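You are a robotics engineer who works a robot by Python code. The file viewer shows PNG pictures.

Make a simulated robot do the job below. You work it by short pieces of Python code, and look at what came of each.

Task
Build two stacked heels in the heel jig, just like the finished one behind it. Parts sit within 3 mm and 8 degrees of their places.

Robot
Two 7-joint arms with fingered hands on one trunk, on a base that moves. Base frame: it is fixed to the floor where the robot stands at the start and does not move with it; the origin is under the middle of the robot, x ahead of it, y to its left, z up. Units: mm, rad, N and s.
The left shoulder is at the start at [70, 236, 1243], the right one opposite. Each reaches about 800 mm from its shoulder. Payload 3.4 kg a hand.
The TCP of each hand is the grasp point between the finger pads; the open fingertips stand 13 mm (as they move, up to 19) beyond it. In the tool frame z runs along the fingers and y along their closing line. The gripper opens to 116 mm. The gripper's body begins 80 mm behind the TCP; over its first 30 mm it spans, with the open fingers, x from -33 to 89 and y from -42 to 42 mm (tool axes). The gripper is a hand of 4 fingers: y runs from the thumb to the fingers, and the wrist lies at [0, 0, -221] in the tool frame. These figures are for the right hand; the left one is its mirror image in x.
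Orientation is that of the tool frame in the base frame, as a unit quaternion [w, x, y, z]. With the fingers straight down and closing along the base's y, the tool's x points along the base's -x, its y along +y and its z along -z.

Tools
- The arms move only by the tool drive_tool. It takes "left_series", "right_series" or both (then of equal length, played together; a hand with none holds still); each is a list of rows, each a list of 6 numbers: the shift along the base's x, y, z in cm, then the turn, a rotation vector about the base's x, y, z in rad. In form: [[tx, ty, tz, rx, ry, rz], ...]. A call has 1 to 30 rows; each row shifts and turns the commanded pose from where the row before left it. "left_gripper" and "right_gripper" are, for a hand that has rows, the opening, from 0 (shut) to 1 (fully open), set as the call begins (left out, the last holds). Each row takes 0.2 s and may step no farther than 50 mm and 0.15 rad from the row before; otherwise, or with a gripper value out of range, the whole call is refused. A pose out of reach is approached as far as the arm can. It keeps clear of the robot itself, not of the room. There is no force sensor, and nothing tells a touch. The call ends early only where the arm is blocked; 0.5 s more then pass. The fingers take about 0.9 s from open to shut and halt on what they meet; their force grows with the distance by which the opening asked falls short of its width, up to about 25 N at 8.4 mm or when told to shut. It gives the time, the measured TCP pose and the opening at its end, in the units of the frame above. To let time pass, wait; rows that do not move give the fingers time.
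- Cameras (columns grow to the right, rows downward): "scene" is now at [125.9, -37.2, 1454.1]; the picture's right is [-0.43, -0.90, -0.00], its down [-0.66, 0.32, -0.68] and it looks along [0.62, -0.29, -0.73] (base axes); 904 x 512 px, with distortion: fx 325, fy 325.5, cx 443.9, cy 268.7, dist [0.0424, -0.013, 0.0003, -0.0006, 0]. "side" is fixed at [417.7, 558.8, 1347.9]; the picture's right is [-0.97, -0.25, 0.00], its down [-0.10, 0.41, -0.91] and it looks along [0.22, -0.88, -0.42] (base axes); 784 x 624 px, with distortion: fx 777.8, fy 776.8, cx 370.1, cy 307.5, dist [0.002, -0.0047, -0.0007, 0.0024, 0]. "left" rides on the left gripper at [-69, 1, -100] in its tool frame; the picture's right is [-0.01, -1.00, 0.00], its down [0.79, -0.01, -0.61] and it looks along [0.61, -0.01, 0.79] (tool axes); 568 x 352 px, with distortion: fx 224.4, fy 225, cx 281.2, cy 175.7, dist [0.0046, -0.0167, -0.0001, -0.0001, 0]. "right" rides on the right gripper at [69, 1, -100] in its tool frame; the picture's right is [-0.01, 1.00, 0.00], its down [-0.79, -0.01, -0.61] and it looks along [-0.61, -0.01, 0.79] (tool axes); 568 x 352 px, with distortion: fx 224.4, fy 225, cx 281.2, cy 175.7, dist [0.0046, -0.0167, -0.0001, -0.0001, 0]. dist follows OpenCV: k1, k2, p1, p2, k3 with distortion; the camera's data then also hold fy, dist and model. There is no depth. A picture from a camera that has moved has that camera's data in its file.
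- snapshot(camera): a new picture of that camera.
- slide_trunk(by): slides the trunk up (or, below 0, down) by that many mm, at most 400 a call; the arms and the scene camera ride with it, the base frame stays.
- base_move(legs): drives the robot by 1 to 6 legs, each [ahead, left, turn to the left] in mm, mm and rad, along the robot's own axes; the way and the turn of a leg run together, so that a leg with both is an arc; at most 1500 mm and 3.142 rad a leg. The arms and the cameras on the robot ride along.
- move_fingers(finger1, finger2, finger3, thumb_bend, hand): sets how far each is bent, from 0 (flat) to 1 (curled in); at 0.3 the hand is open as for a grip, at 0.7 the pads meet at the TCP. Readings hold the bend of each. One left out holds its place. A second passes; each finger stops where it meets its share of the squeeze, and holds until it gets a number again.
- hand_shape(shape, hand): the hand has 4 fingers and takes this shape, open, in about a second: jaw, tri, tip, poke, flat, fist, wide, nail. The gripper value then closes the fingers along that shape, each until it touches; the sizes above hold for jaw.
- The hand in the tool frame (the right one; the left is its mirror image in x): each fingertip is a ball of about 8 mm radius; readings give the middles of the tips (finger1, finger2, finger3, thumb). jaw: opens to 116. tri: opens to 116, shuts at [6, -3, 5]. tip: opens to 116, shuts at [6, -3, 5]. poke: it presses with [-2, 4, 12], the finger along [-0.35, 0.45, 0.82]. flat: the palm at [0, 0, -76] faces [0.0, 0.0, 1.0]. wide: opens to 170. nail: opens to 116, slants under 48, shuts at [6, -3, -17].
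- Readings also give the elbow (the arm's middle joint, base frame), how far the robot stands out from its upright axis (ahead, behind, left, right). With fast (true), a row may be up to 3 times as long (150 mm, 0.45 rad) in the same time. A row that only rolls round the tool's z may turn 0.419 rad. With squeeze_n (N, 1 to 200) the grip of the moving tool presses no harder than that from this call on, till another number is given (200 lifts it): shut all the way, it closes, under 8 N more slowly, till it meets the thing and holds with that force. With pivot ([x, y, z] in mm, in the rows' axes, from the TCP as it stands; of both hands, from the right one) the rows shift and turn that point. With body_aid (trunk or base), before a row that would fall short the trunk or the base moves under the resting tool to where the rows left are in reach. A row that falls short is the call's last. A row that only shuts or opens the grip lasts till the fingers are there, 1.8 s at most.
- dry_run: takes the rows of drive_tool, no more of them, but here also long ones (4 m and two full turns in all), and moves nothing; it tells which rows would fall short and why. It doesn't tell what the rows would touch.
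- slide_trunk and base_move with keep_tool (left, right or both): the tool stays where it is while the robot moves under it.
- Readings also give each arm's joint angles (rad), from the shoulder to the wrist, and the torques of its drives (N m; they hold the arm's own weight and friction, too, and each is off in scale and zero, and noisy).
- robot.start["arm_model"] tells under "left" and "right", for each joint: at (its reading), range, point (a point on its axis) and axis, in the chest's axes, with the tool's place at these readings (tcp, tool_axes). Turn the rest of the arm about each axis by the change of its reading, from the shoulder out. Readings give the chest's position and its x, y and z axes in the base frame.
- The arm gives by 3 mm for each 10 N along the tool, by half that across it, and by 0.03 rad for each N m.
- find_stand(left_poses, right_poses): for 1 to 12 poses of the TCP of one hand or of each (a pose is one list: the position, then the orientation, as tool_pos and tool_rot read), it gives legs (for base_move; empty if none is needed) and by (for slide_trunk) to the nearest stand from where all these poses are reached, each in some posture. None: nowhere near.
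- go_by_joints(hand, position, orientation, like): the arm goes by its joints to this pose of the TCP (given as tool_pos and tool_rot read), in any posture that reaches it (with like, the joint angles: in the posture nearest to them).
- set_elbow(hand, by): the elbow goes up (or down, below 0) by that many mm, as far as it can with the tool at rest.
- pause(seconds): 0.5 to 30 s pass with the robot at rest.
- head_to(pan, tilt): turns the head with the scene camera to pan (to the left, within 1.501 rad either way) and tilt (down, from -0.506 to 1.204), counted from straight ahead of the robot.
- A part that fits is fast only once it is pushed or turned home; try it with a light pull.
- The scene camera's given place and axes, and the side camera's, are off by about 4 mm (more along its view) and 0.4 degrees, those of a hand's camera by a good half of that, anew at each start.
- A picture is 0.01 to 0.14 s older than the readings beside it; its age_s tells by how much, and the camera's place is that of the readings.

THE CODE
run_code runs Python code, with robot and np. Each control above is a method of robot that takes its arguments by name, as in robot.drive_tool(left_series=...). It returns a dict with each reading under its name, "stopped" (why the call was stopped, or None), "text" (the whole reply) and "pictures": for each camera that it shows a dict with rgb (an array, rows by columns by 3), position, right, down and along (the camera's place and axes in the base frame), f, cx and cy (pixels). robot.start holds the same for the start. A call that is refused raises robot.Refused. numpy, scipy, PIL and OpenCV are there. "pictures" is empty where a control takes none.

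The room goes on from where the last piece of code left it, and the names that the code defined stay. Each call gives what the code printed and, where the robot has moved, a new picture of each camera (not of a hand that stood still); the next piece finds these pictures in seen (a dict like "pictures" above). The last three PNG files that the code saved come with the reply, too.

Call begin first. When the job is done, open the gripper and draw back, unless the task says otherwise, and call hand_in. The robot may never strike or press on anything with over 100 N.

Request:
begin()

```text
The code runs in /workdir/runs/start0.
t: 0.0
left_tool_pos: [489.0, -40.5, 1197.8]
left_tool_rot: [0.0, 0.0, 1.0, 0.001]
left_gripper_width: 116.0
left_shape: jaw
left_bend: [0.3, 0.3, 0.3, 0.3]
left_fingertips: [[-19.5, 65.9, 5.0], [18.8, 65.9, 5.3], [18.9, -66.2, 5.0], [-19.8, -66.0, 4.9]]
left_joint angles: [1.864, -0.002, -1.395, 1.049, -1.396, 1.864, -0.468]
left_joint torques: [18.6, 1.37, 5.14, -0.1, 0.07, 0.12, 0.0]
left_elbow: [332.6, 203.7, 1327.0]
right_tool_pos: [305.3, -381.3, 1126.1]
right_tool_rot: [-0.001, 0.0, 1.0, 0.001]
right_gripper_width: 115.9
right_shape: jaw
right_bend: [0.3, 0.3, 0.3, 0.3]
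right_fingertips: [[19.2, 66.3, 4.4], [-18.8, 66.1, 4.9], [-18.9, -65.9, 5.3], [18.7, -66.3, 5.7]]
right_joint angles: [0.59, 2.152, -0.426, 2.281, -1.056, 1.438, 1.957]
right_joint torques: [2.82, 5.98, 4.57, -2.83, -0.06, -0.02, -0.01]
right_elbow: [15.2, -470.2, 1371.0]
trunk travel left (down, up): [-750.0, 190.0]
robot x, y, heading: [-2.9, -4.0, 0.003]
stands out: [584.0, 263.0, 290.0, 548.0]
chest position: [2.1, -2.8, 1243.1]
chest axes: [[1.0, 0.0, -0.0021], [0.0, 1.0, 0.0016], [0.0021, -0.0016, 1.0]]
head pan, tilt: [-0.447, 0.817]
at 0 s; pictures: scene, right, left, side
```

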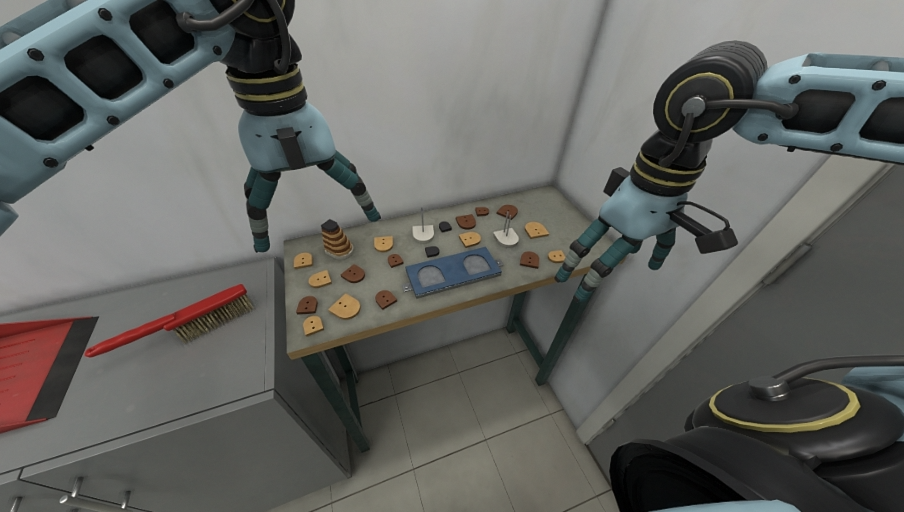

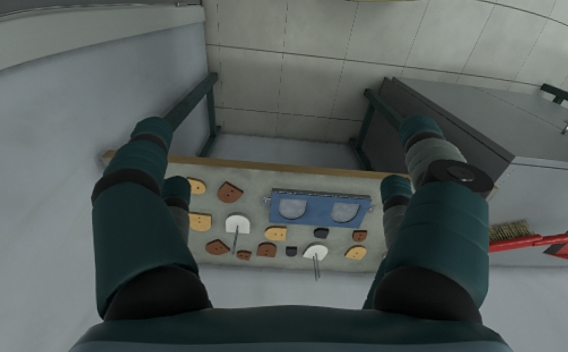

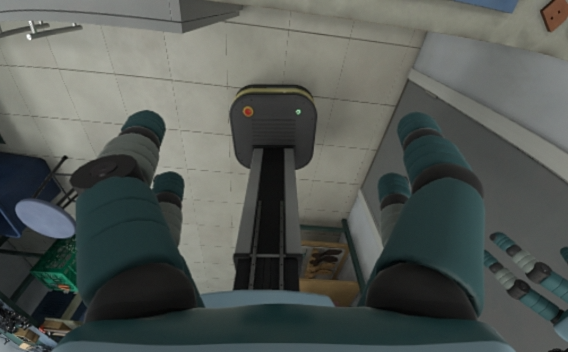

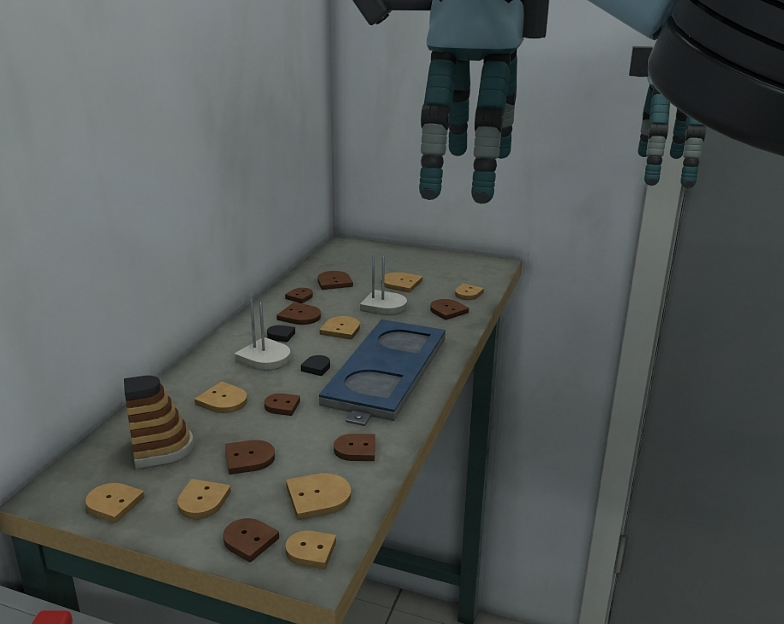

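```python
import cv2, os
from PIL import Image
print(robot.start.keys())
P=robot.start['pictures']
for k,v in P.items():
    print(k,{a:(b if a!='rgb' else b.shape) for a,b in v.items()})
def crop(img,box,s,name):
    im=Image.fromarray(img).crop(box); im=im.resize((int(im.width*s),int(im.height*s)),Image.BICUBIC); im.save(name); return im
crop(P['side']['rgb'],(60,340,280,540),5,'a.png')
crop(P['scene']['rgb'],(270,180,600,370),4,'b.png')
crop(P['side']['rgb'],(200,230,520,450),4,'c.png')
print(robot.start['arm_model'])
```

```text
dict_keys(['stopped', 'text', 't', 'left_tool_pos', 'left_tool_rot', 'left_gripper_width', 'left_shape', 'left_bend', 'left_fingertips', 'left_joint angles', 'left_joint torques', 'left_elbow', 'right_tool_pos', 'right_tool_rot', 'right_gripper_width', 'right_shape', 'right_bend', 'right_fingertips', 'right_joint angles', 'right_joint torques', 'right_elbow', 'trunk travel left (down, up)', 'robot x, y, heading', 'stands out', 'chest position', 'chest axes', 'head pan, tilt', 'pictures', 'arm_model'])
scene {'position': array([ 125.9,  -37.2, 1454.1]), 'right': array([-4.320e-01, -9.019e-01, -5.000e-04]), 'down': array([-0.6587,  0.3159, -0.6828]), 'along': array([ 0.616 , -0.2946, -0.7306]), 'f': 325.0, 'cx': 443.9, 'cy': 268.7, 'fy': 325.5, 'dist': array([ 0.0424, -0.013 ,  0.0003, -0.0006,  0.    ]), 'model': 'radial', 'age_s': 0.03, 'rgb': (512, 904, 3)}
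right {'position': array([ 236.9, -382. , 1226.9]), 'right': array([0.0093, 1.    , 0.0013]), 'down': array([ 0.7952, -0.0082,  0.6063]), 'along': array([ 0.6063, -0.0046, -0.7952]), 'f': 224.4, 'cx': 281.2, 'cy': 175.7, 'fy': 225.0, 'dist': array([ 0.0046, -0.0167, -0.0001, -0.0001,  0.    ]), 'model': 'radial', 'age_s': 0.034, 'rgb': (352, 568, 3)}
left {'position': array([ 557.6,  -39.4, 1297.6]), 'right': array([ 0.009 , -1.    , -0.0017]), 'down': array([-0.7954, -0.0082,  0.6061]), 'along': array([-0.6061, -0.0041, -0.7954]), 'f': 224.4, 'cx': 281.2, 'cy': 175.7, 'fy': 225.0, 'dist': array([ 0.0046, -0.0167, -0.0001, -0.0001,  0.    ]), 'model': 'radial', 'age_s': 0.036, 'rgb': (352, 568, 3)}
side {'position': array([ 417.7,  558.8, 1347.9]), 'right': array([-0.9694, -0.2456,  0.    ]), 'down': array([-0.1028,  0.4056, -0.9082]), 'along': array([ 0.2231, -0.8804, -0.4185]), 'f': 777.8, 'cx': 370.1, 'cy': 307.5, 'fy': 776.8, 'dist': array([ 0.002 , -0.0047, -0.0007,  0.0024,  0.    ]), 'model': 'radial', 'age_s': 0.051, 'rgb': (624, 784, 3)}
{'left': {'at': [1.86436, -0.00175, -1.39399, 1.04877, -1.39626, 1.86366, -0.46827], 'range': [[-1.15192, 2.96706], [-0.40143, 2.56563], [-2.56563, 2.56563], [0.03491, 2.51327], [-2.86234, 2.86234], [-2.00713, 2.00713], [-3.00197, 3.00197]], 'point': [[67.4, 171.2, 0.0], [67.4, 238.1, -0.1], [145.8, 238.0, 23.8], [327.5, 209.5, 84.4], [393.9, 140.6, 117.6], [482.8, -35.6, 177.9], [483.0, -35.7, 122.9]], 'axis': [[0.0, -1.0, 0.0016], [-0.2914, 0.0015, 0.9566], [-0.9566, 0.0013, -0.2914], [0.2866, -0.1774, -0.9415], [-0.4311, 0.8537, -0.2921], [0.8924, 0.4513, 0.0021], [-0.0035, 0.0022, 1.0]], 'slides': [False, False, False, False, False, False, False], 'tcp': [483.6, -36.0, -43.5], 'tool_axes': [[-1.0, 0.0, -0.0035], [0.0, 1.0, -0.0022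], [0.0035, -0.0022, -1.0]]}, 'right': {'at': [0.58992, 2.15164, -0.42516, 2.28184, -1.05558, 1.43885, 1.95704], 'range': [[-1.15192, 2.96706], [-0.40143, 2.56563], [-2.56563, 2.56563], [0.03491, 2.51327], [-2.86234, 2.86234], [-2.00713, 2.00713], [-3.00197, 3.00197]], 'point': [[67.3, -167.2, 0.5], [67.3, -234.1, 0.6], [42.2, -302.6, 38.1], [10.8, -469.0, 131.9], [111.1, -455.1, 133.4], [300.6, -377.9, 106.7], [300.8, -378.0, 51.7]], 'axis': [[0.0, -1.0, 0.0016], [-0.8298, -0.0009, -0.5581], [-0.3062, -0.8353, 0.4567], [-0.0828, 0.5013, 0.8613], [0.9184, 0.3739, -0.1293], [-0.3774, 0.926, -0.0031], [0.0032, -0.002, -1.0]], 'slides': [False, False, False, False, False, False, False], 'tcp': [301.3, -378.4, -114.7], 'tool_axes': [[-1.0, -0.0007, -0.0032], [-0.0007, 1.0, -0.002], [0.0032, -0.002, -1.0]]}}
at 0 s; pictures: a.png, b.png, c.png
```

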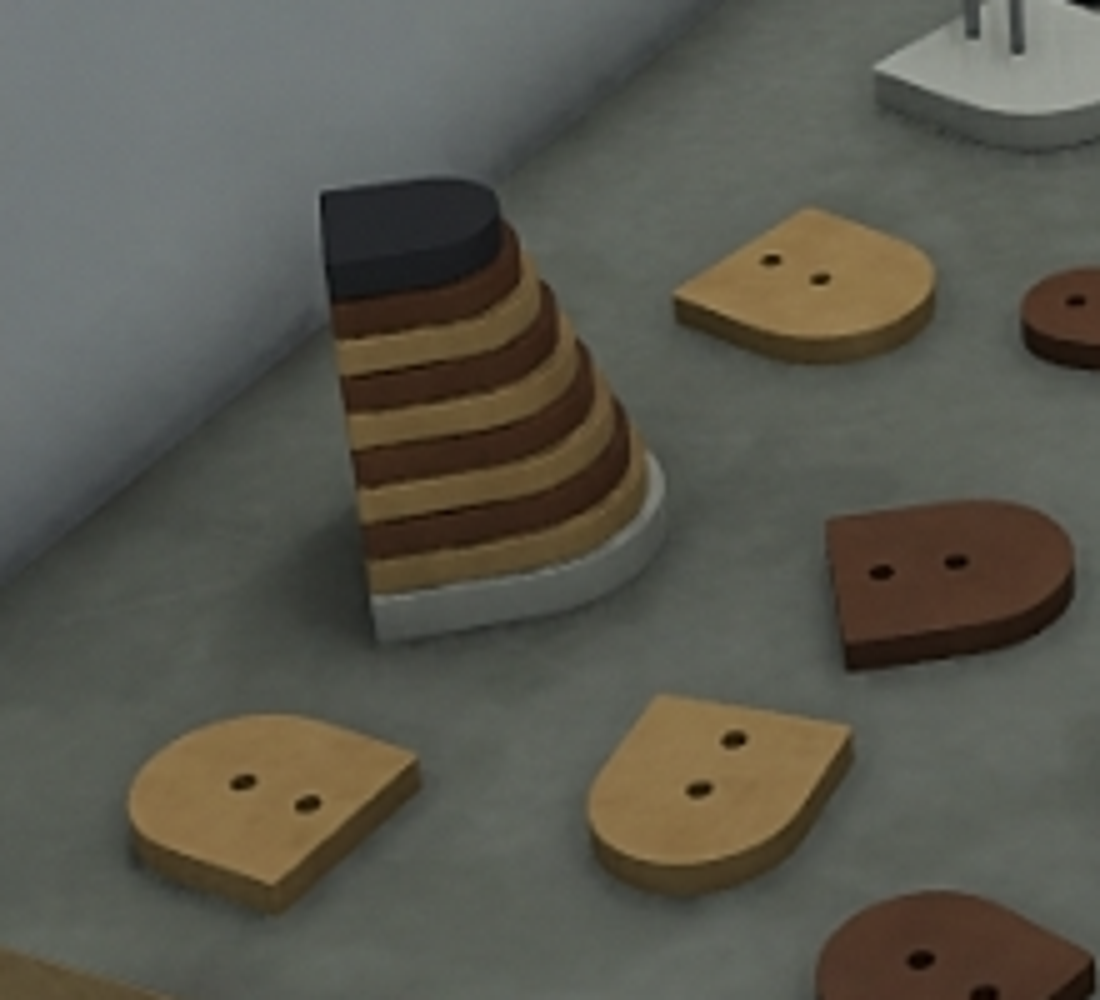

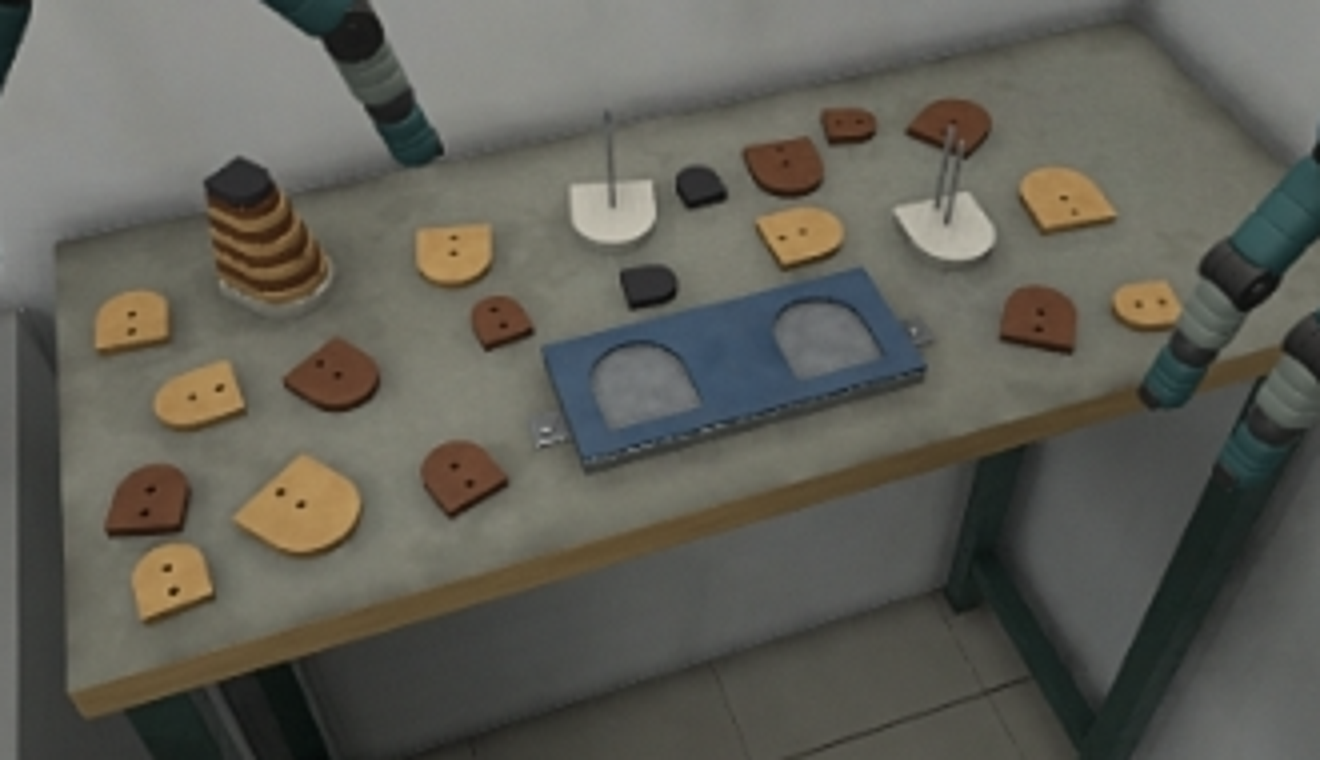

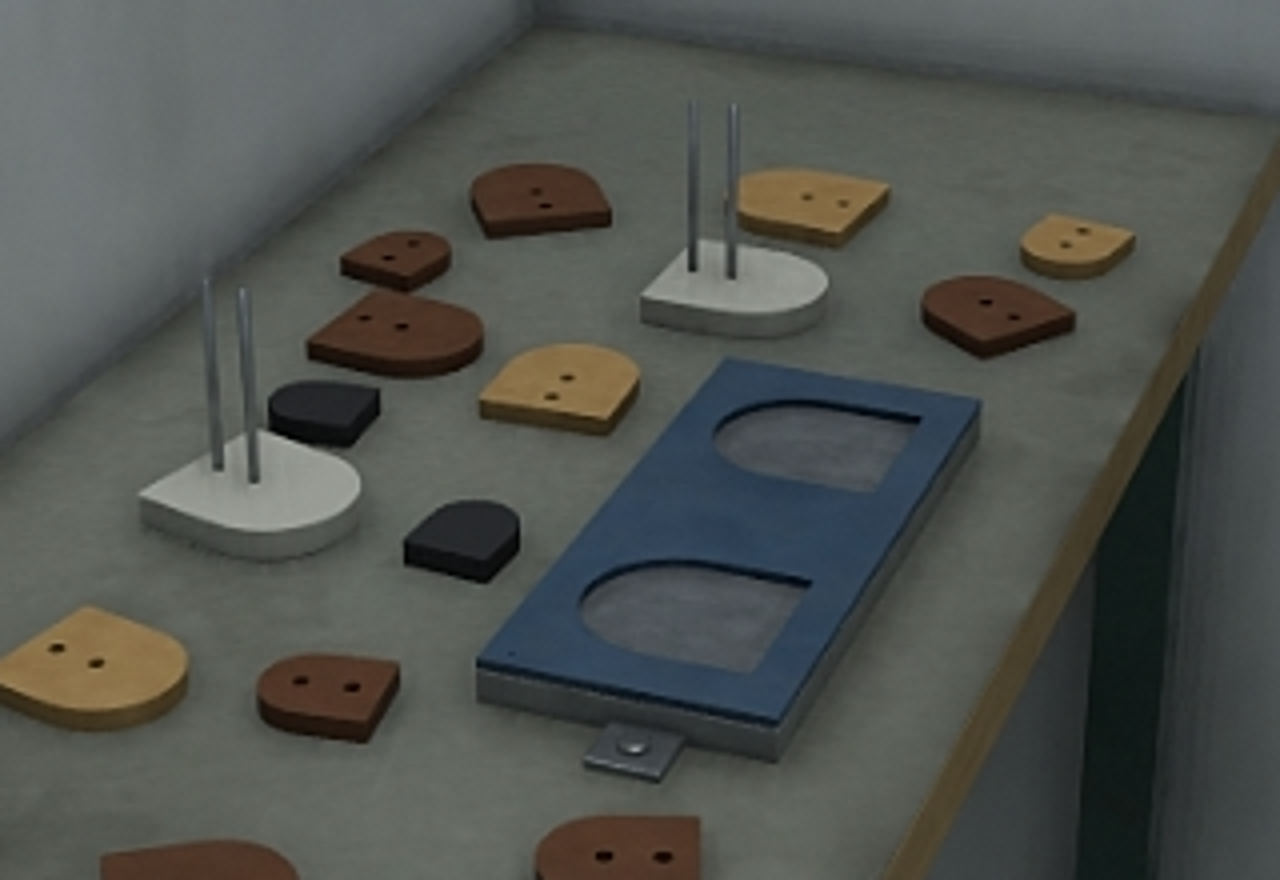

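```python
from scipy.spatial.transform import Rotation as Rot
from scipy.optimize import least_squares
np.set_printoptions(precision=2,suppress=True,linewidth=160)
def Kof(c): return np.array([[c['f'],0,c['cx']],[0,c.get('fy',c['f']),c['cy']],[0,0,1.]])
def Rof(c):
    M=np.array([c['right'],c['down'],c['along']],float).T
    u,s,vt=np.linalg.svd(M); return u@vt
def rays(c,px):
    px=np.asarray(px,float).reshape(-1,1,2)
    n=cv2.undistortPointsIter(px,Kof(c),np.array(c['dist'],float),None,None,(3,50,1e-9)).reshape(-1,2)
    d=np.c_[n,np.ones(len(n))]@Rof(c).T
    return d/np.linalg.norm(d,axis=1)[:,None]
def proj(c,X):
    X=np.asarray(X,float).reshape(-1,3)
    q=(X-c['position'])@Rof(c)
    x=q[:,0]/q[:,2]; y=q[:,1]/q[:,2]; r2=x*x+y*y
    k1,k2,p1,p2,k3=c['dist']
    s=1+k1*r2+k2*r2*r2+k3*r2**3
    xd=x*s+2*p1*x*y+p2*(r2+2*x*x); yd=y*s+p1*(r2+2*y*y)+2*p2*x*y
    return np.c_[c['f']*xd+c['cx'],c.get('fy',c['f'])*yd+c['cy']]
def onz(c,px,z):
    d=rays(c,px); t=(z-c['position'][2])/d[:,2]; return c['position']+d*t[:,None]
def tri(obs):
    A=np.zeros((3,3));b=np.zeros(3)
    for c,p in obs:
        d=rays(c,p)[0]; M=np.eye(3)-np.outer(d,d); A+=M; b+=M@c['position']
    X=np.linalg.solve(A,b)
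    return X,[float(np.linalg.norm(proj(c,X)[0]-np.array(p))) for c,p in obs]
sc,sd=P['scene'],P['side']
B=lambda x,y:(270+x/4-.375,180+y/4-.375)
C=lambda x,y:(200+x/4-.375,230+y/4-.375)
for n,a,b in [('jig FL',B(585,460),C(780,720)),('jig BL',B(542,347),C(477,660)),('jig BR',B(863,268),C(727,358)),('jig FR',B(926,368),C(981,400)),
 ('tab FL',B(72,695),(336,611)),('tab BL',B(56,243),(0,513)),('tab BR',B(1135,22),C(535,28)),('pin',B(950,127),C(693,102)),('pin',B(961,142),C(733,105))]:
    print(n,tri([(sc,a),(sd,b)]))
```

```text
jig FL (array([ 575.06, -180.59,  870.11]), [0.7723799689434409, 1.558148629347235])
jig BL (array([ 668.67, -190.13,  870.51]), [0.6576174663455139, 1.3824329880282094])
jig BR (array([ 644.26, -405.57,  871.5 ]), [0.8377533110931878, 1.5504336918423178])
jig FR (array([ 551.75, -395.37,  870.87]), [1.0528892964748966, 1.8713085384614114])
tab FL (array([560.57, 105.17, 852.86]), [0.8571082382854363, 2.099852577472824])
tab BL (array([911.41,  68.29, 855.55]), [0.49703782706948046, 1.3760827151855357])
tab BR (array([ 825.87, -776.58,  849.88]), [1.1767207186703281, 2.017451358985553])
pin (array([ 676.64, -483.12,  936.99]), [0.5855365868377295, 1.019081707983947])
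pin (array([ 660.56, -480.81,  937.6 ]), [0.8486670511853425, 1.4679764917185327])
at 0 s; pictures: none, as the robot has not moved
```

```python
def ortho(c,z,xr,yr,s,grid=50,interp=cv2.INTER_CUBIC):
    # picture up = +x, picture right = -y
    xs=np.arange(xr[1],xr[0],-1/s); ys=np.arange(yr[1],yr[0],-1/s)
    Y,X=np.meshgrid(ys,xs)
    Pw=np.c_[X.ravel(),Y.ravel(),np.full(X.size,z)]
    uv=proj(c,Pw).astype(np.float32)
    q=(Pw-c['position'])@Rof(c)
    bad=(q[:,2]<=1)|((q[:,0]**2+q[:,1]**2)>2.9*q[:,2]**2)
    uv[bad]=-10
    uv=uv.reshape(X.shape+(2,))
    im=cv2.remap(np.ascontiguousarray(c['rgb']),uv[...,0],uv[...,1],interp)
    if grid:
        for x in np.arange(np.ceil(xr[0]/grid)*grid,xr[1],grid):
            r=int(round((xr[1]-x)*s)); cv2.line(im,(0,r),(12,r),(255,255,0),1); cv2.putText(im,str(int(x)),(14,r+4),0,0.4,(255,255,0),1)
            for y in np.arange(np.ceil(yr[0]/grid)*grid,yr[1],grid):
                cc=int(round((yr[1]-y)*s)); cv2.drawMarker(im,(cc,r),(0,255,255),cv2.MARKER_CROSS,5,1)
        for y in np.arange(np.ceil(yr[0]/grid)*grid,yr[1],grid):
            cc=int(round((yr[1]-y)*s)); cv2.putText(im,str(int(y)),(cc-14,12),0,0.4,(255,255,0),1)
    return im
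def save(im,n): Image.fromarray(np.ascontiguousarray(im)).save(n)
save(ortho(sc,862,(430,950),(-800,150),1.6),'a.png')
save(ortho(sd,862,(430,950),(-800,150),1.6),'b.png')
save(ortho(sc,0,(-300,1200),(-1200,900),0.6,grid=200),'c.png')
```

```text
at 0 s; pictures: a.png, b.png, c.png
```

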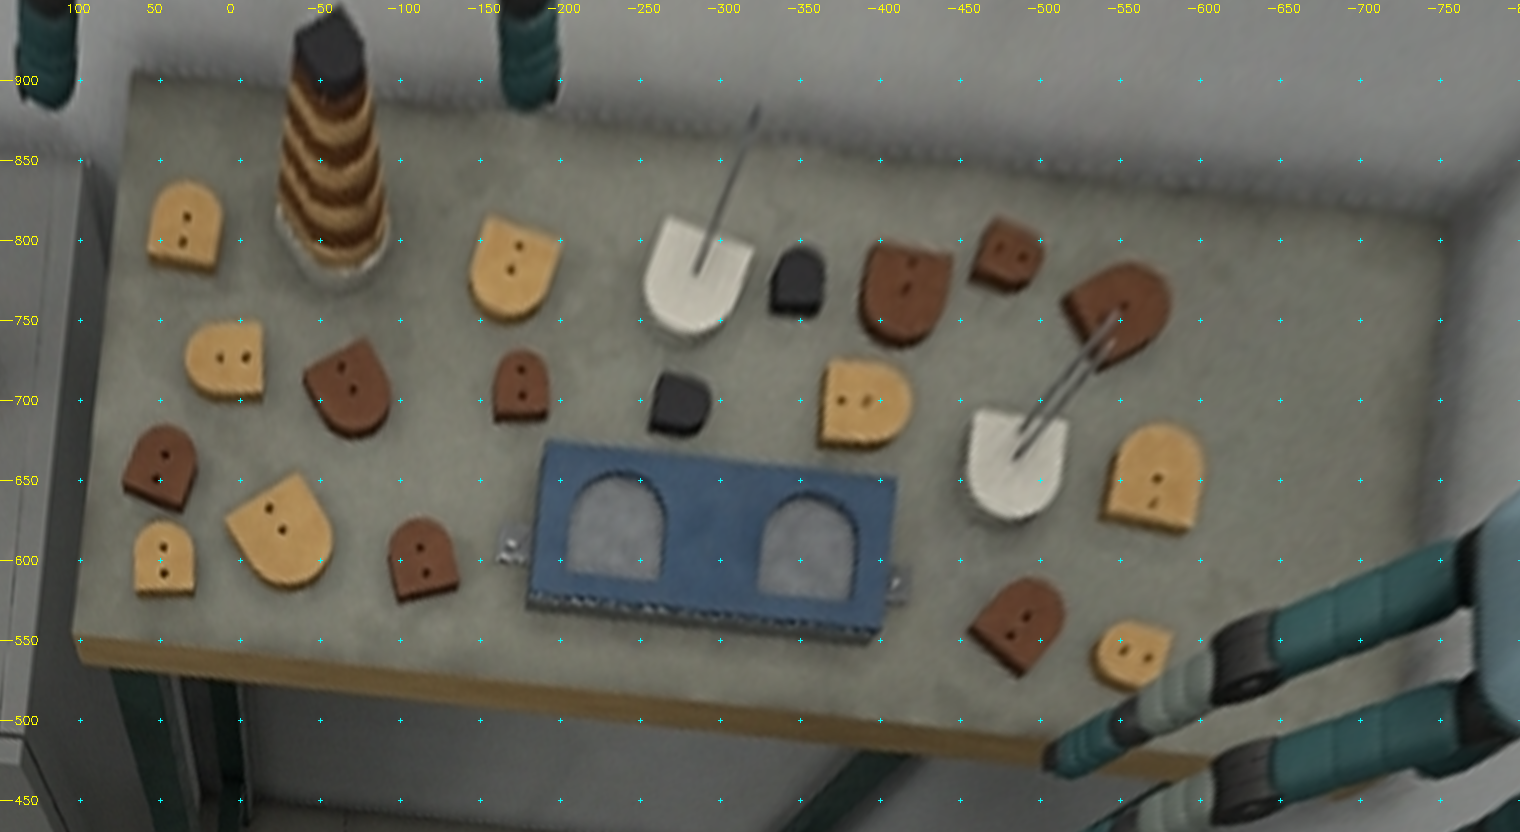

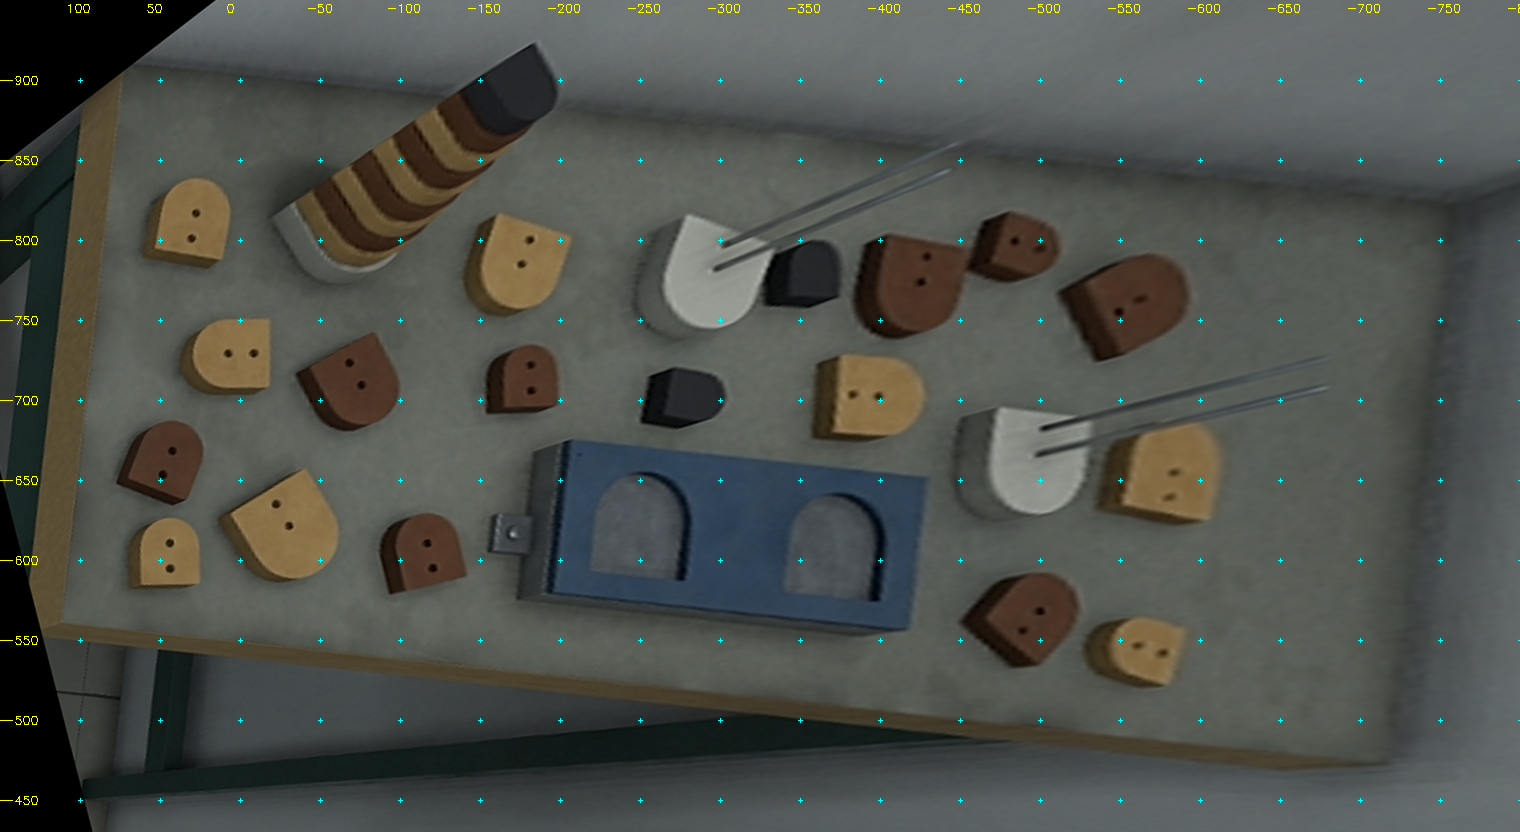

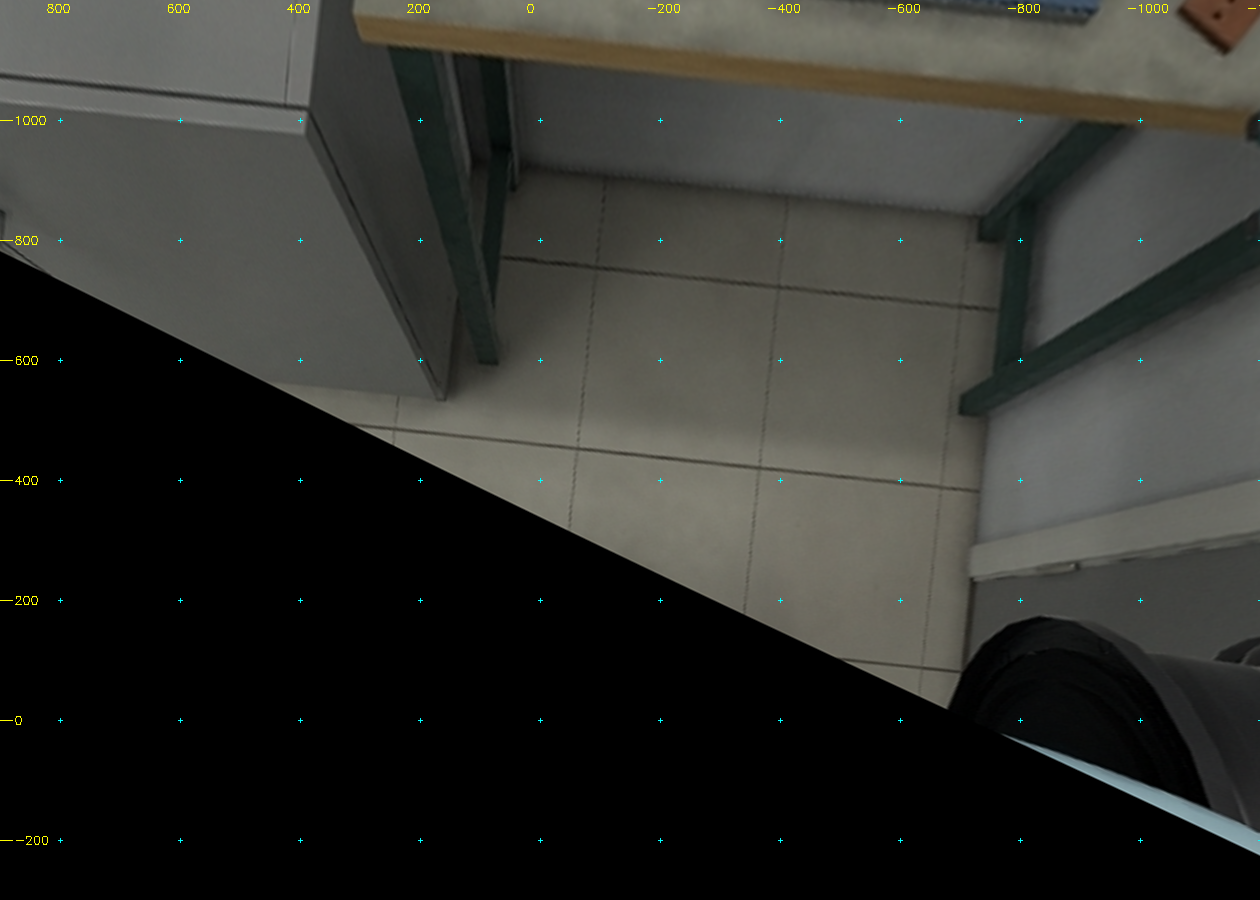

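```python
import time,datetime
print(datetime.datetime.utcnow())
r=robot.head_to(pan=-1.3,tilt=0.6); save(r['pictures']['scene']['rgb'],'a.png'); wallpic=r['pictures']['scene']
print(r['text'])
r=robot.head_to(pan=-0.2,tilt=0.7)
for sh in ['tri','tip','nail','jaw']:
    r=robot.hand_shape(shape=sh,hand='left')
    print(sh,r['left_fingertips'],r['left_gripper_width'],r['left_bend'])
    for g in [0.55,0.4,0.28]:
        r=robot.drive_tool(left_series=[[0]*6]*3,left_gripper=g)
        print('  ',g,r['left_fingertips'],r['left_gripper_width'],r['left_bend'],r['left_tool_pos'])
        if g==0.4: globals()['pic_'+sh]=r['pictures']
print(r['pictures'].keys())
ims=[np.array(Image.fromarray(globals()['pic_'+sh]['left']['rgb'])) for sh in ['tri','tip','nail','jaw']]
save(np.vstack([np.hstack(ims[:2]),np.hstack(ims[2:])]),'b.png')
ims=[cv2.resize(globals()['pic_'+sh]['side']['rgb'][0:240,390:560],None,fx=2.5,fy=2.5,interpolation=cv2.INTER_CUBIC) for sh in ['tri','tip','nail','jaw']]
save(np.hstack(ims),'c.png')
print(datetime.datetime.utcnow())
```

```text
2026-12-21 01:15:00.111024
Traceback (most recent call last):
  File "code4", line 4, in <module>
    r=robot.head_to(pan=-1.3,tilt=0.6); save(r['pictures']['scene']['rgb'],'a.png'); wallpic=r['pictures']['scene']
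                                             ~~~~~~~~~~~~~^^^^^^^^^
KeyError: 'scene'
at 2 s; pictures: scene, side
```

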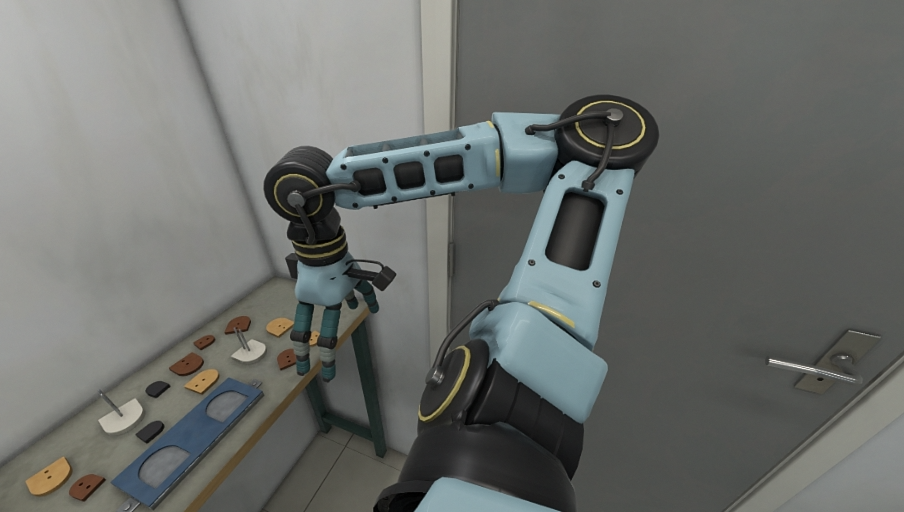

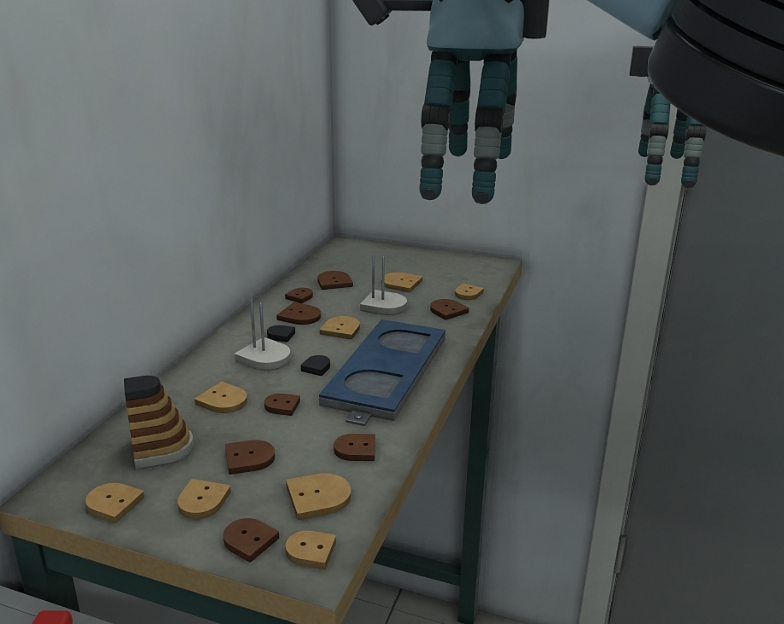

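```python
r=robot.head_to(pan=-0.2,tilt=0.7)
def snap(cam):
    return robot.snapshot(camera=cam)['pictures'][cam]
pics={}
for sh in ['tri','tip','nail','jaw']:
    r=robot.hand_shape(shape=sh,hand='left')
    print(sh,r['left_fingertips'],r['left_gripper_width'],r['left_bend'])
    for g in [0.55,0.4,0.28]:
        r=robot.drive_tool(left_series=[[0]*6]*3,left_gripper=g)
        print('  ',g,r['left_fingertips'],r['left_gripper_width'],r['left_bend'],r['left_tool_pos'])
        if g==0.4: pics[sh]={k:snap(k) for k in ['left','side','scene']}
print(r['pictures'].keys())
S4=['tri','tip','nail','jaw']
ims=[pics[sh]['left']['rgb'] for sh in S4]
save(np.vstack([np.hstack(ims[:2]),np.hstack(ims[2:])]),'a.png')
ims=[cv2.resize(pics[sh]['side']['rgb'][0:240,390:560],None,fx=2.5,fy=2.5,interpolation=cv2.INTER_CUBIC) for sh in S4]
save(np.hstack(ims),'b.png')
ims=[cv2.resize(pics[sh]['scene']['rgb'][120:320,290:490],None,fx=2.2,fy=2.2,interpolation=cv2.INTER_CUBIC) for sh in S4]
save(np.hstack(ims),'c.png')
```

```text
tri [[-19.5, 65.9, 5.0], [18.8, 65.9, 5.3], [18.9, -66.2, 5.0], [-19.8, -66.0, 4.9]] 116.0 [0.3, 0.3, 0.3, 0.3]
   0.55 [[-19.1, 38.7, 4.2], [18.6, 39.2, 3.9], [18.7, -38.0, 4.7], [-19.1, -39.9, 5.2]] 64.2 [0.48, 0.48, 0.48, 0.47] [488.4, -39.1, 1196.7]
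   0.4 [[-19.0, 30.0, 5.4], [19.9, 31.0, 4.8], [18.6, -30.5, 4.9], [-19.4, -30.6, 5.2]] 46.1 [0.54, 0.54, 0.54, 0.54] [488.4, -39.1, 1196.6]
   0.28 [[-19.0, 23.8, 5.8], [17.9, 22.7, 4.9], [18.5, -23.4, 5.0], [-19.7, -24.0, 4.6]] 30.6 [0.59, 0.59, 0.59, 0.59] [488.4, -39.1, 1196.6]
tip [[-19.3, 64.7, 5.6], [18.5, 63.3, 5.5], [18.7, -64.6, 4.5], [-19.5, -63.5, 5.1]] 114.1 [0.31, 0.31, 0.31, 0.31]
   0.55 [[-19.1, 38.3, 3.0], [19.4, 38.4, 3.8], [19.2, -38.8, 4.9], [-19.2, -40.3, 4.9]] 62.4 [0.49, 0.49, 0.48, 0.48] [488.4, -39.1, 1196.6]
   0.4 [[-18.8, 30.4, 3.9], [19.2, 31.3, 4.4], [19.0, -29.0, 4.1], [-19.2, -30.7, 3.7]] 46.1 [0.54, 0.54, 0.55, 0.54] [488.4, -39.1, 1196.6]
   0.28 [[-18.8, 23.8, 4.4], [19.6, 23.2, 4.7], [18.5, -24.4, 5.2], [-18.6, -23.9, 5.2]] 30.8 [0.59, 0.59, 0.59, 0.6] [488.4, -39.1, 1196.6]
nail [[-18.3, 63.9, 5.2], [19.1, 64.0, 4.8], [18.8, -63.7, 4.8], [-18.8, -65.7, 5.2]] 116.3 [0.31, 0.31, 0.31, 0.3]
   0.55 [[-18.7, 40.5, -3.5], [19.6, 40.1, -2.7], [18.8, -39.4, -3.0], [-19.1, -40.6, -2.9]] 64.0 [0.49, 0.49, 0.49, 0.48] [488.4, -39.1, 1196.6]
   0.4 [[-18.6, 28.0, -13.9], [19.5, 27.9, -13.3], [19.0, -28.3, -13.8], [-18.8, -27.7, -13.7]] 47.1 [0.59, 0.59, 0.58, 0.48] [488.4, -39.1, 1196.6]
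   0.28 [[-19.3, 23.6, -17.0], [19.0, 23.4, -17.3], [18.6, -23.6, -16.9], [-18.9, -23.7, -17.9]] 32.1 [0.62, 0.62, 0.63, 0.48] [488.4, -39.1, 1196.6]
jaw [[-18.8, 63.9, 5.5], [19.3, 63.9, 5.0], [18.8, -63.5, 4.9], [-19.1, -65.3, 5.1]] 114.5 [0.31, 0.31, 0.31, 0.31]
   0.55 [[-19.1, 39.7, 4.5], [18.5, 39.9, 5.4], [19.1, -39.4, 5.4], [-18.2, -40.2, 4.7]] 63.0 [0.48, 0.48, 0.48, 0.48] [488.4, -39.1, 1196.6]
   0.4 [[-19.1, 31.4, 5.1], [18.3, 30.5, 4.8], [18.8, -31.4, 4.6], [-19.3, -30.9, 4.8]] 45.4 [0.54, 0.54, 0.54, 0.54] [488.4, -39.1, 1196.7]
   0.28 [[-19.1, 24.1, 4.6], [19.3, 24.0, 4.8], [18.6, -23.3, 4.9], [-19.1, -24.3, 5.5]] 32.0 [0.59, 0.59, 0.59, 0.59] [488.4, -39.1, 1196.6]
dict_keys([])
at 26 s; pictures: scene, left, side, a.png, b.png, c.png
```

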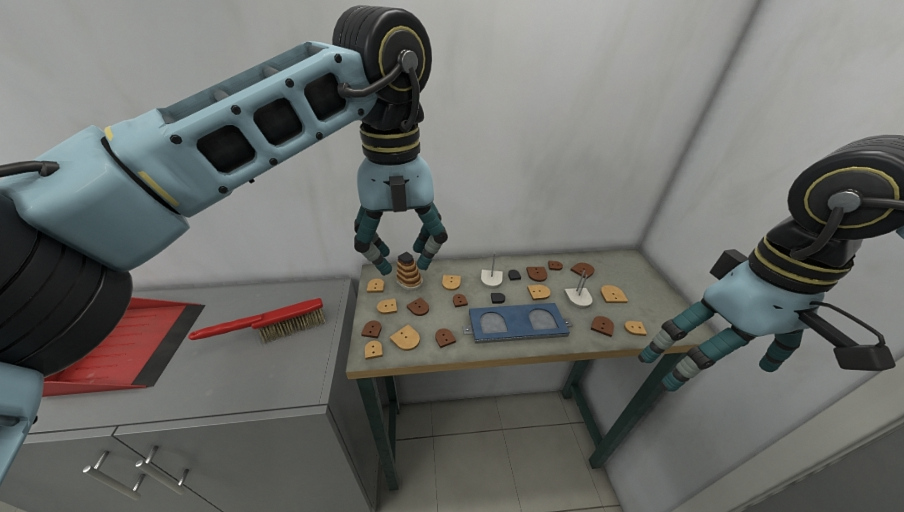

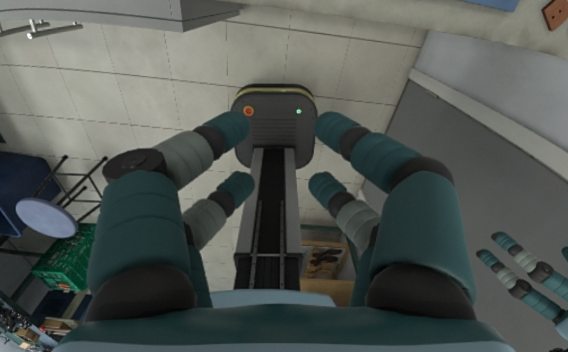

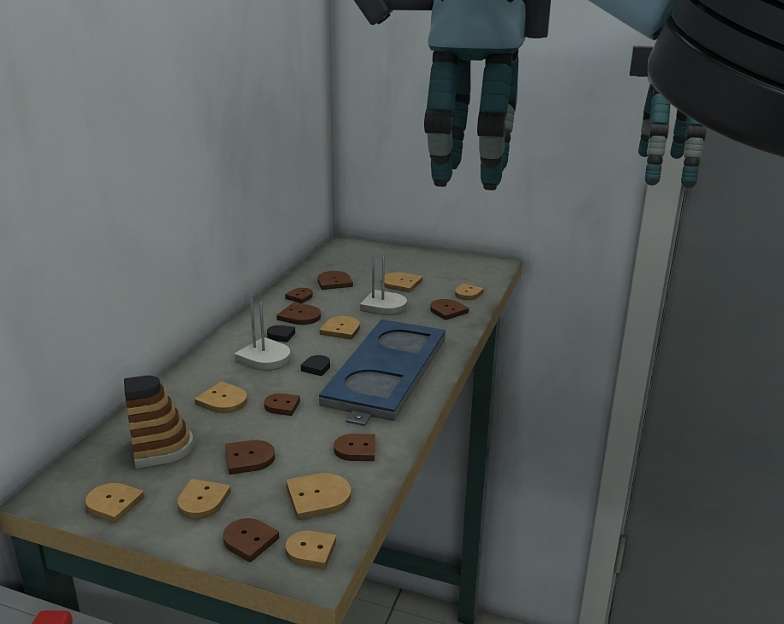

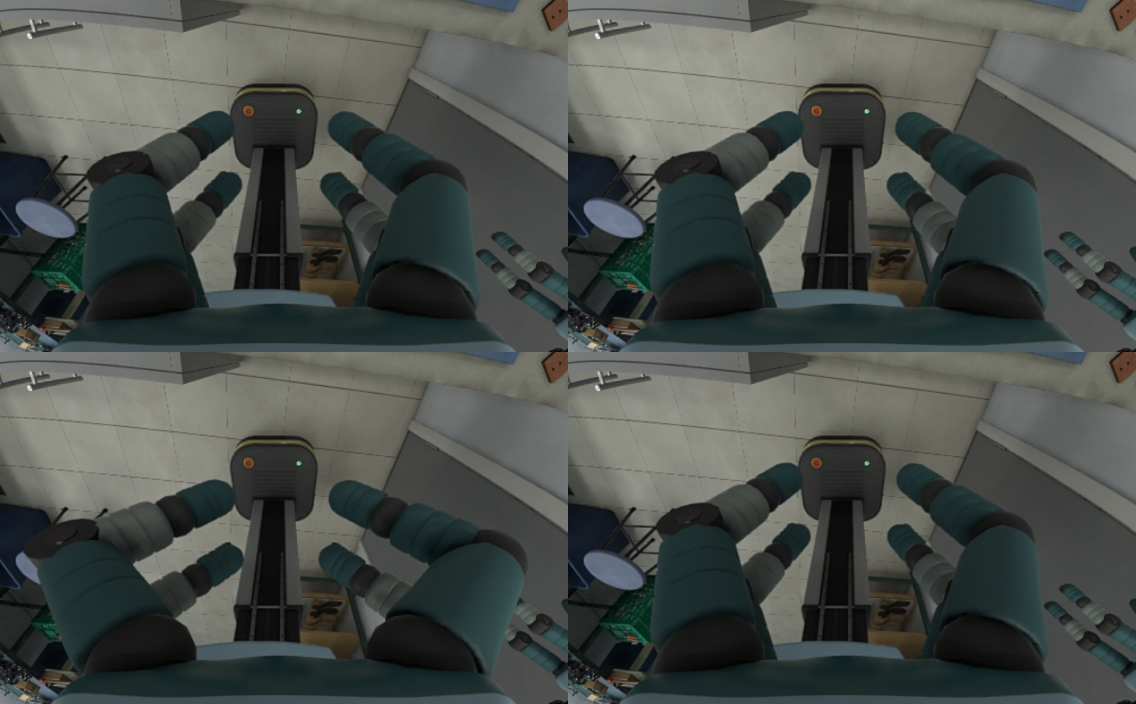

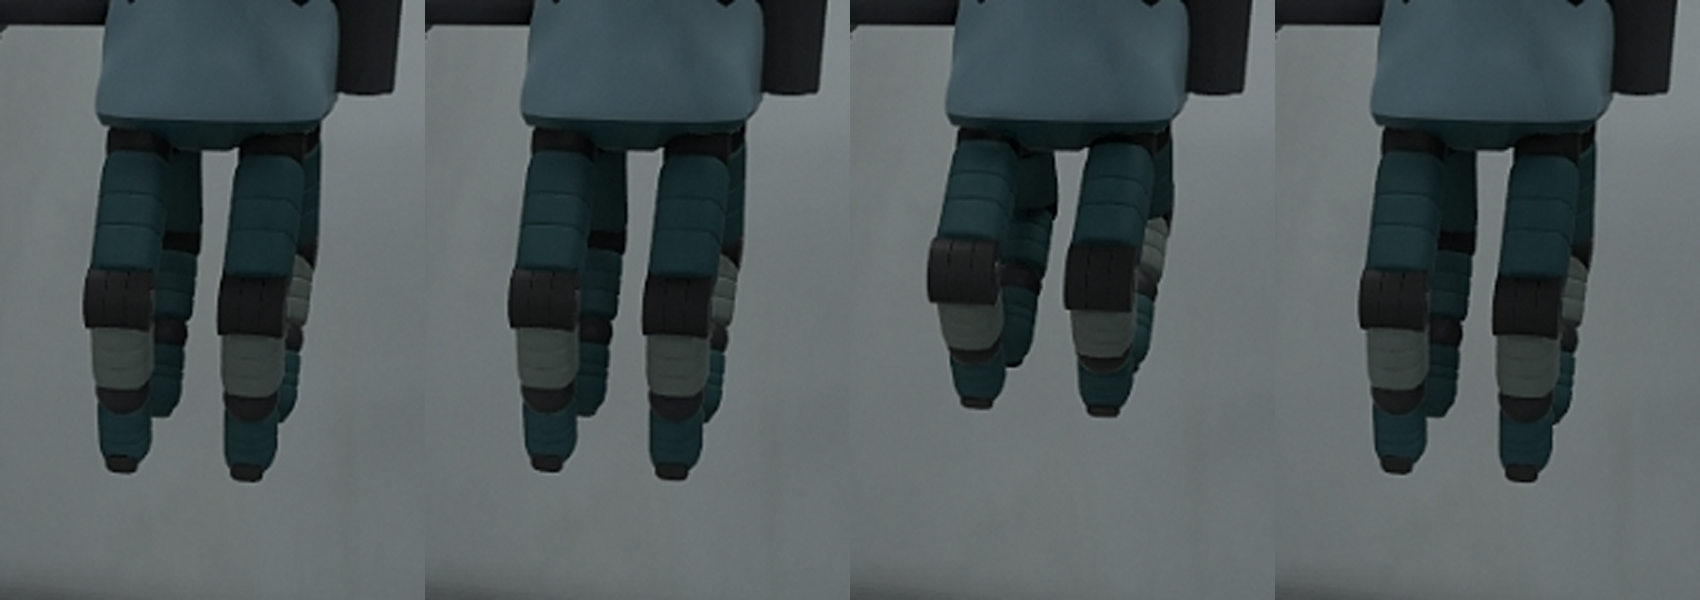

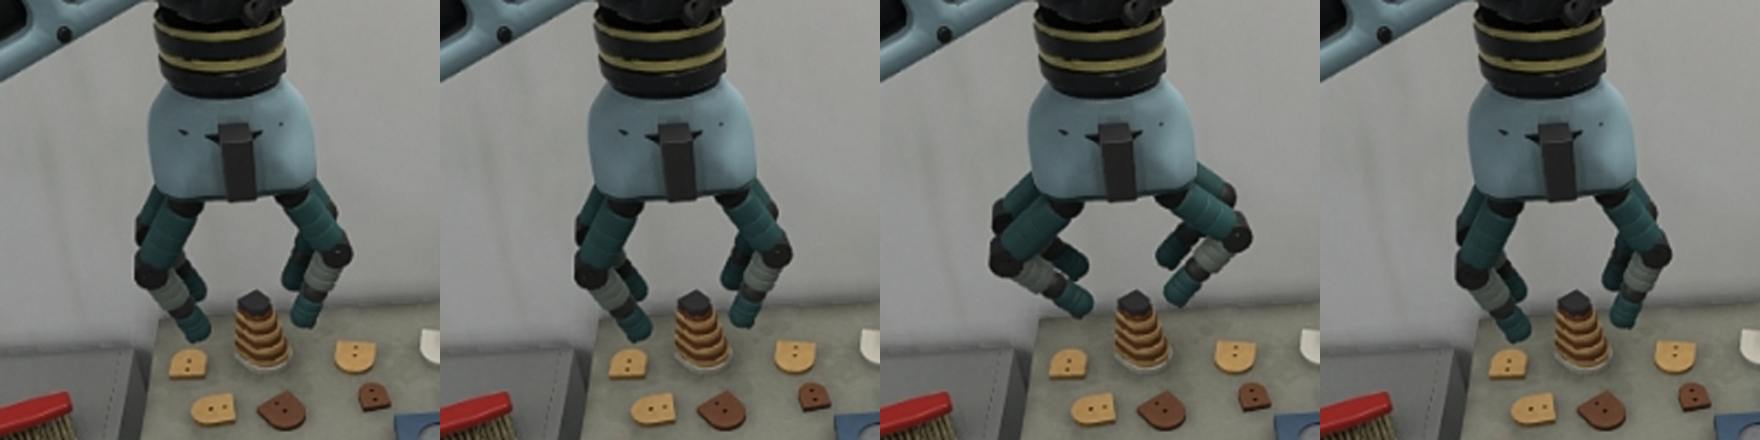

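```python
R0=Rot.from_quat([0,1,0,0])
def q2R(q): return Rot.from_quat([q[1],q[2],q[3],q[0]])
def R2q(R): q=R.as_quat(); return [float(q[3]),float(q[0]),float(q[1]),float(q[2])]
def Ryaw(deg): return Rot.from_euler('z',deg,degrees=True)*R0
ST={'r':r}
CMD={}
def pose(h,r=None):
    r=r or ST['r']; return np.array(r[h+'_tool_pos'],float),q2R(r[h+'_tool_rot'])
def yawof(R):
    y=R.as_matrix()[:,1]; return np.degrees(np.arctan2(-y[0],y[1]))
def sync():
    for h in ('left','right'): CMD[h]=pose(h)
sync()
def upd(r):
    ST['r']=r
    if r['stopped']: print('STOPPED:',r['stopped'])
    return r
def info(h=None):
    r=ST['r']
    for hh in ([h] if h else ['left','right']):
        p,R=pose(hh); print(hh,p,'yaw %.1f'%yawof(R),'z-axis',np.round(R.as_matrix()[:,2],3).tolist(),'w',r[hh+'_gripper_width'],'elbow',r[hh+'_elbow'],'q',np.round(r[hh+'_joint angles'],2))
    print('base',r['robot x, y, heading'],'out',r['stands out'],'chest',r['chest position'],'t',r['t'])
def mkrows(dp,rv,step=40,rstep=0.14,n=None):
    dp=np.array(dp,float); rv=np.array(rv,float)
    n=n or max(1,int(np.ceil(np.linalg.norm(dp)/step-1e-9)),int(np.ceil(np.linalg.norm(rv)/rstep-1e-9)))
    return [list(map(float,np.r_[dp/n/10,rv/n]))]*n
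def drive(h,rows,grip=None,sq=None):
    for i in range(0,len(rows),30):
        kw={h+'_series':rows[i:i+30]}
        if grip is not None and i==0: kw[h+'_gripper']=float(grip)
        if sq is not None: kw['squeeze_n']=sq
        r=upd(robot.drive_tool(**kw))
        if r['stopped']:
            print(r['text'][:600]); CMD[h]=pose(h); raise RuntimeError('stopped')
        p,R=CMD[h]
        for row in rows[i:i+30]:
            p=p+10*np.array(row[:3]); R=Rot.from_rotvec(row[3:])*R
        CMD[h]=(p,R)
    return r
def rel(h,dp,dyaw=0,grip=None,sq=None,step=40,rstep=0.14,n=None):
    return drive(h,mkrows(dp,[0,0,np.radians(dyaw)],step,rstep,n),grip,sq)
def goto(h,p,R=None,grip=None,sq=None,step=40,rstep=0.14):
    p0,Rc=CMD[h]
    rv=np.zeros(3) if R is None else (R*Rc.inv()).as_rotvec()
    return drive(h,mkrows(np.array(p,float)-p0,rv,step,rstep),grip,sq)
goto('left',[430,150,1150],Ryaw(0),grip=1.0); info('left')
goto('right',[400,-230,1110],Ryaw(0)); info('right')
print(robot.dry_run(right_series=[[1,0,0,0,0,0]])['text'])
```

```text
left [ 431.1  151.3 1152.6] yaw -0.0 z-axis [0.0, 0.0, -1.0] w 116.2 elbow [278.1, 404.9, 1307.1] q [ 1.86  0.77 -1.49  1.86 -1.29  1.77 -0.44]
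base [-2.9, -4.0, 0.003] out [526.0, 263.0, 470.0, 547.0] chest [2.7, -0.8, 1242.9] t 27.9
right [ 398.  -231.3 1109. ] yaw 0.0 z-axis [-0.002, -0.006, -1.0] w 115.9 elbow [172.2, -414.7, 1424.0] q [-0.4   2.37  0.51  2.1  -0.94  1.21  2.35]
base [-2.9, -4.0, 0.003] out [525.0, 263.0, 471.0, 494.0] chest [2.7, -1.4, 1243.1] t 29.5
every row is in reach
right fingertips at the last pose, as now bent (base frame): [[391.0, -163.0, 1105.0], [429.0, -163.0, 1105.0], [429.0, -295.0, 1105.0], [391.0, -295.0, 1105.0]]
at 30 s; pictures: scene, right, left, side
```

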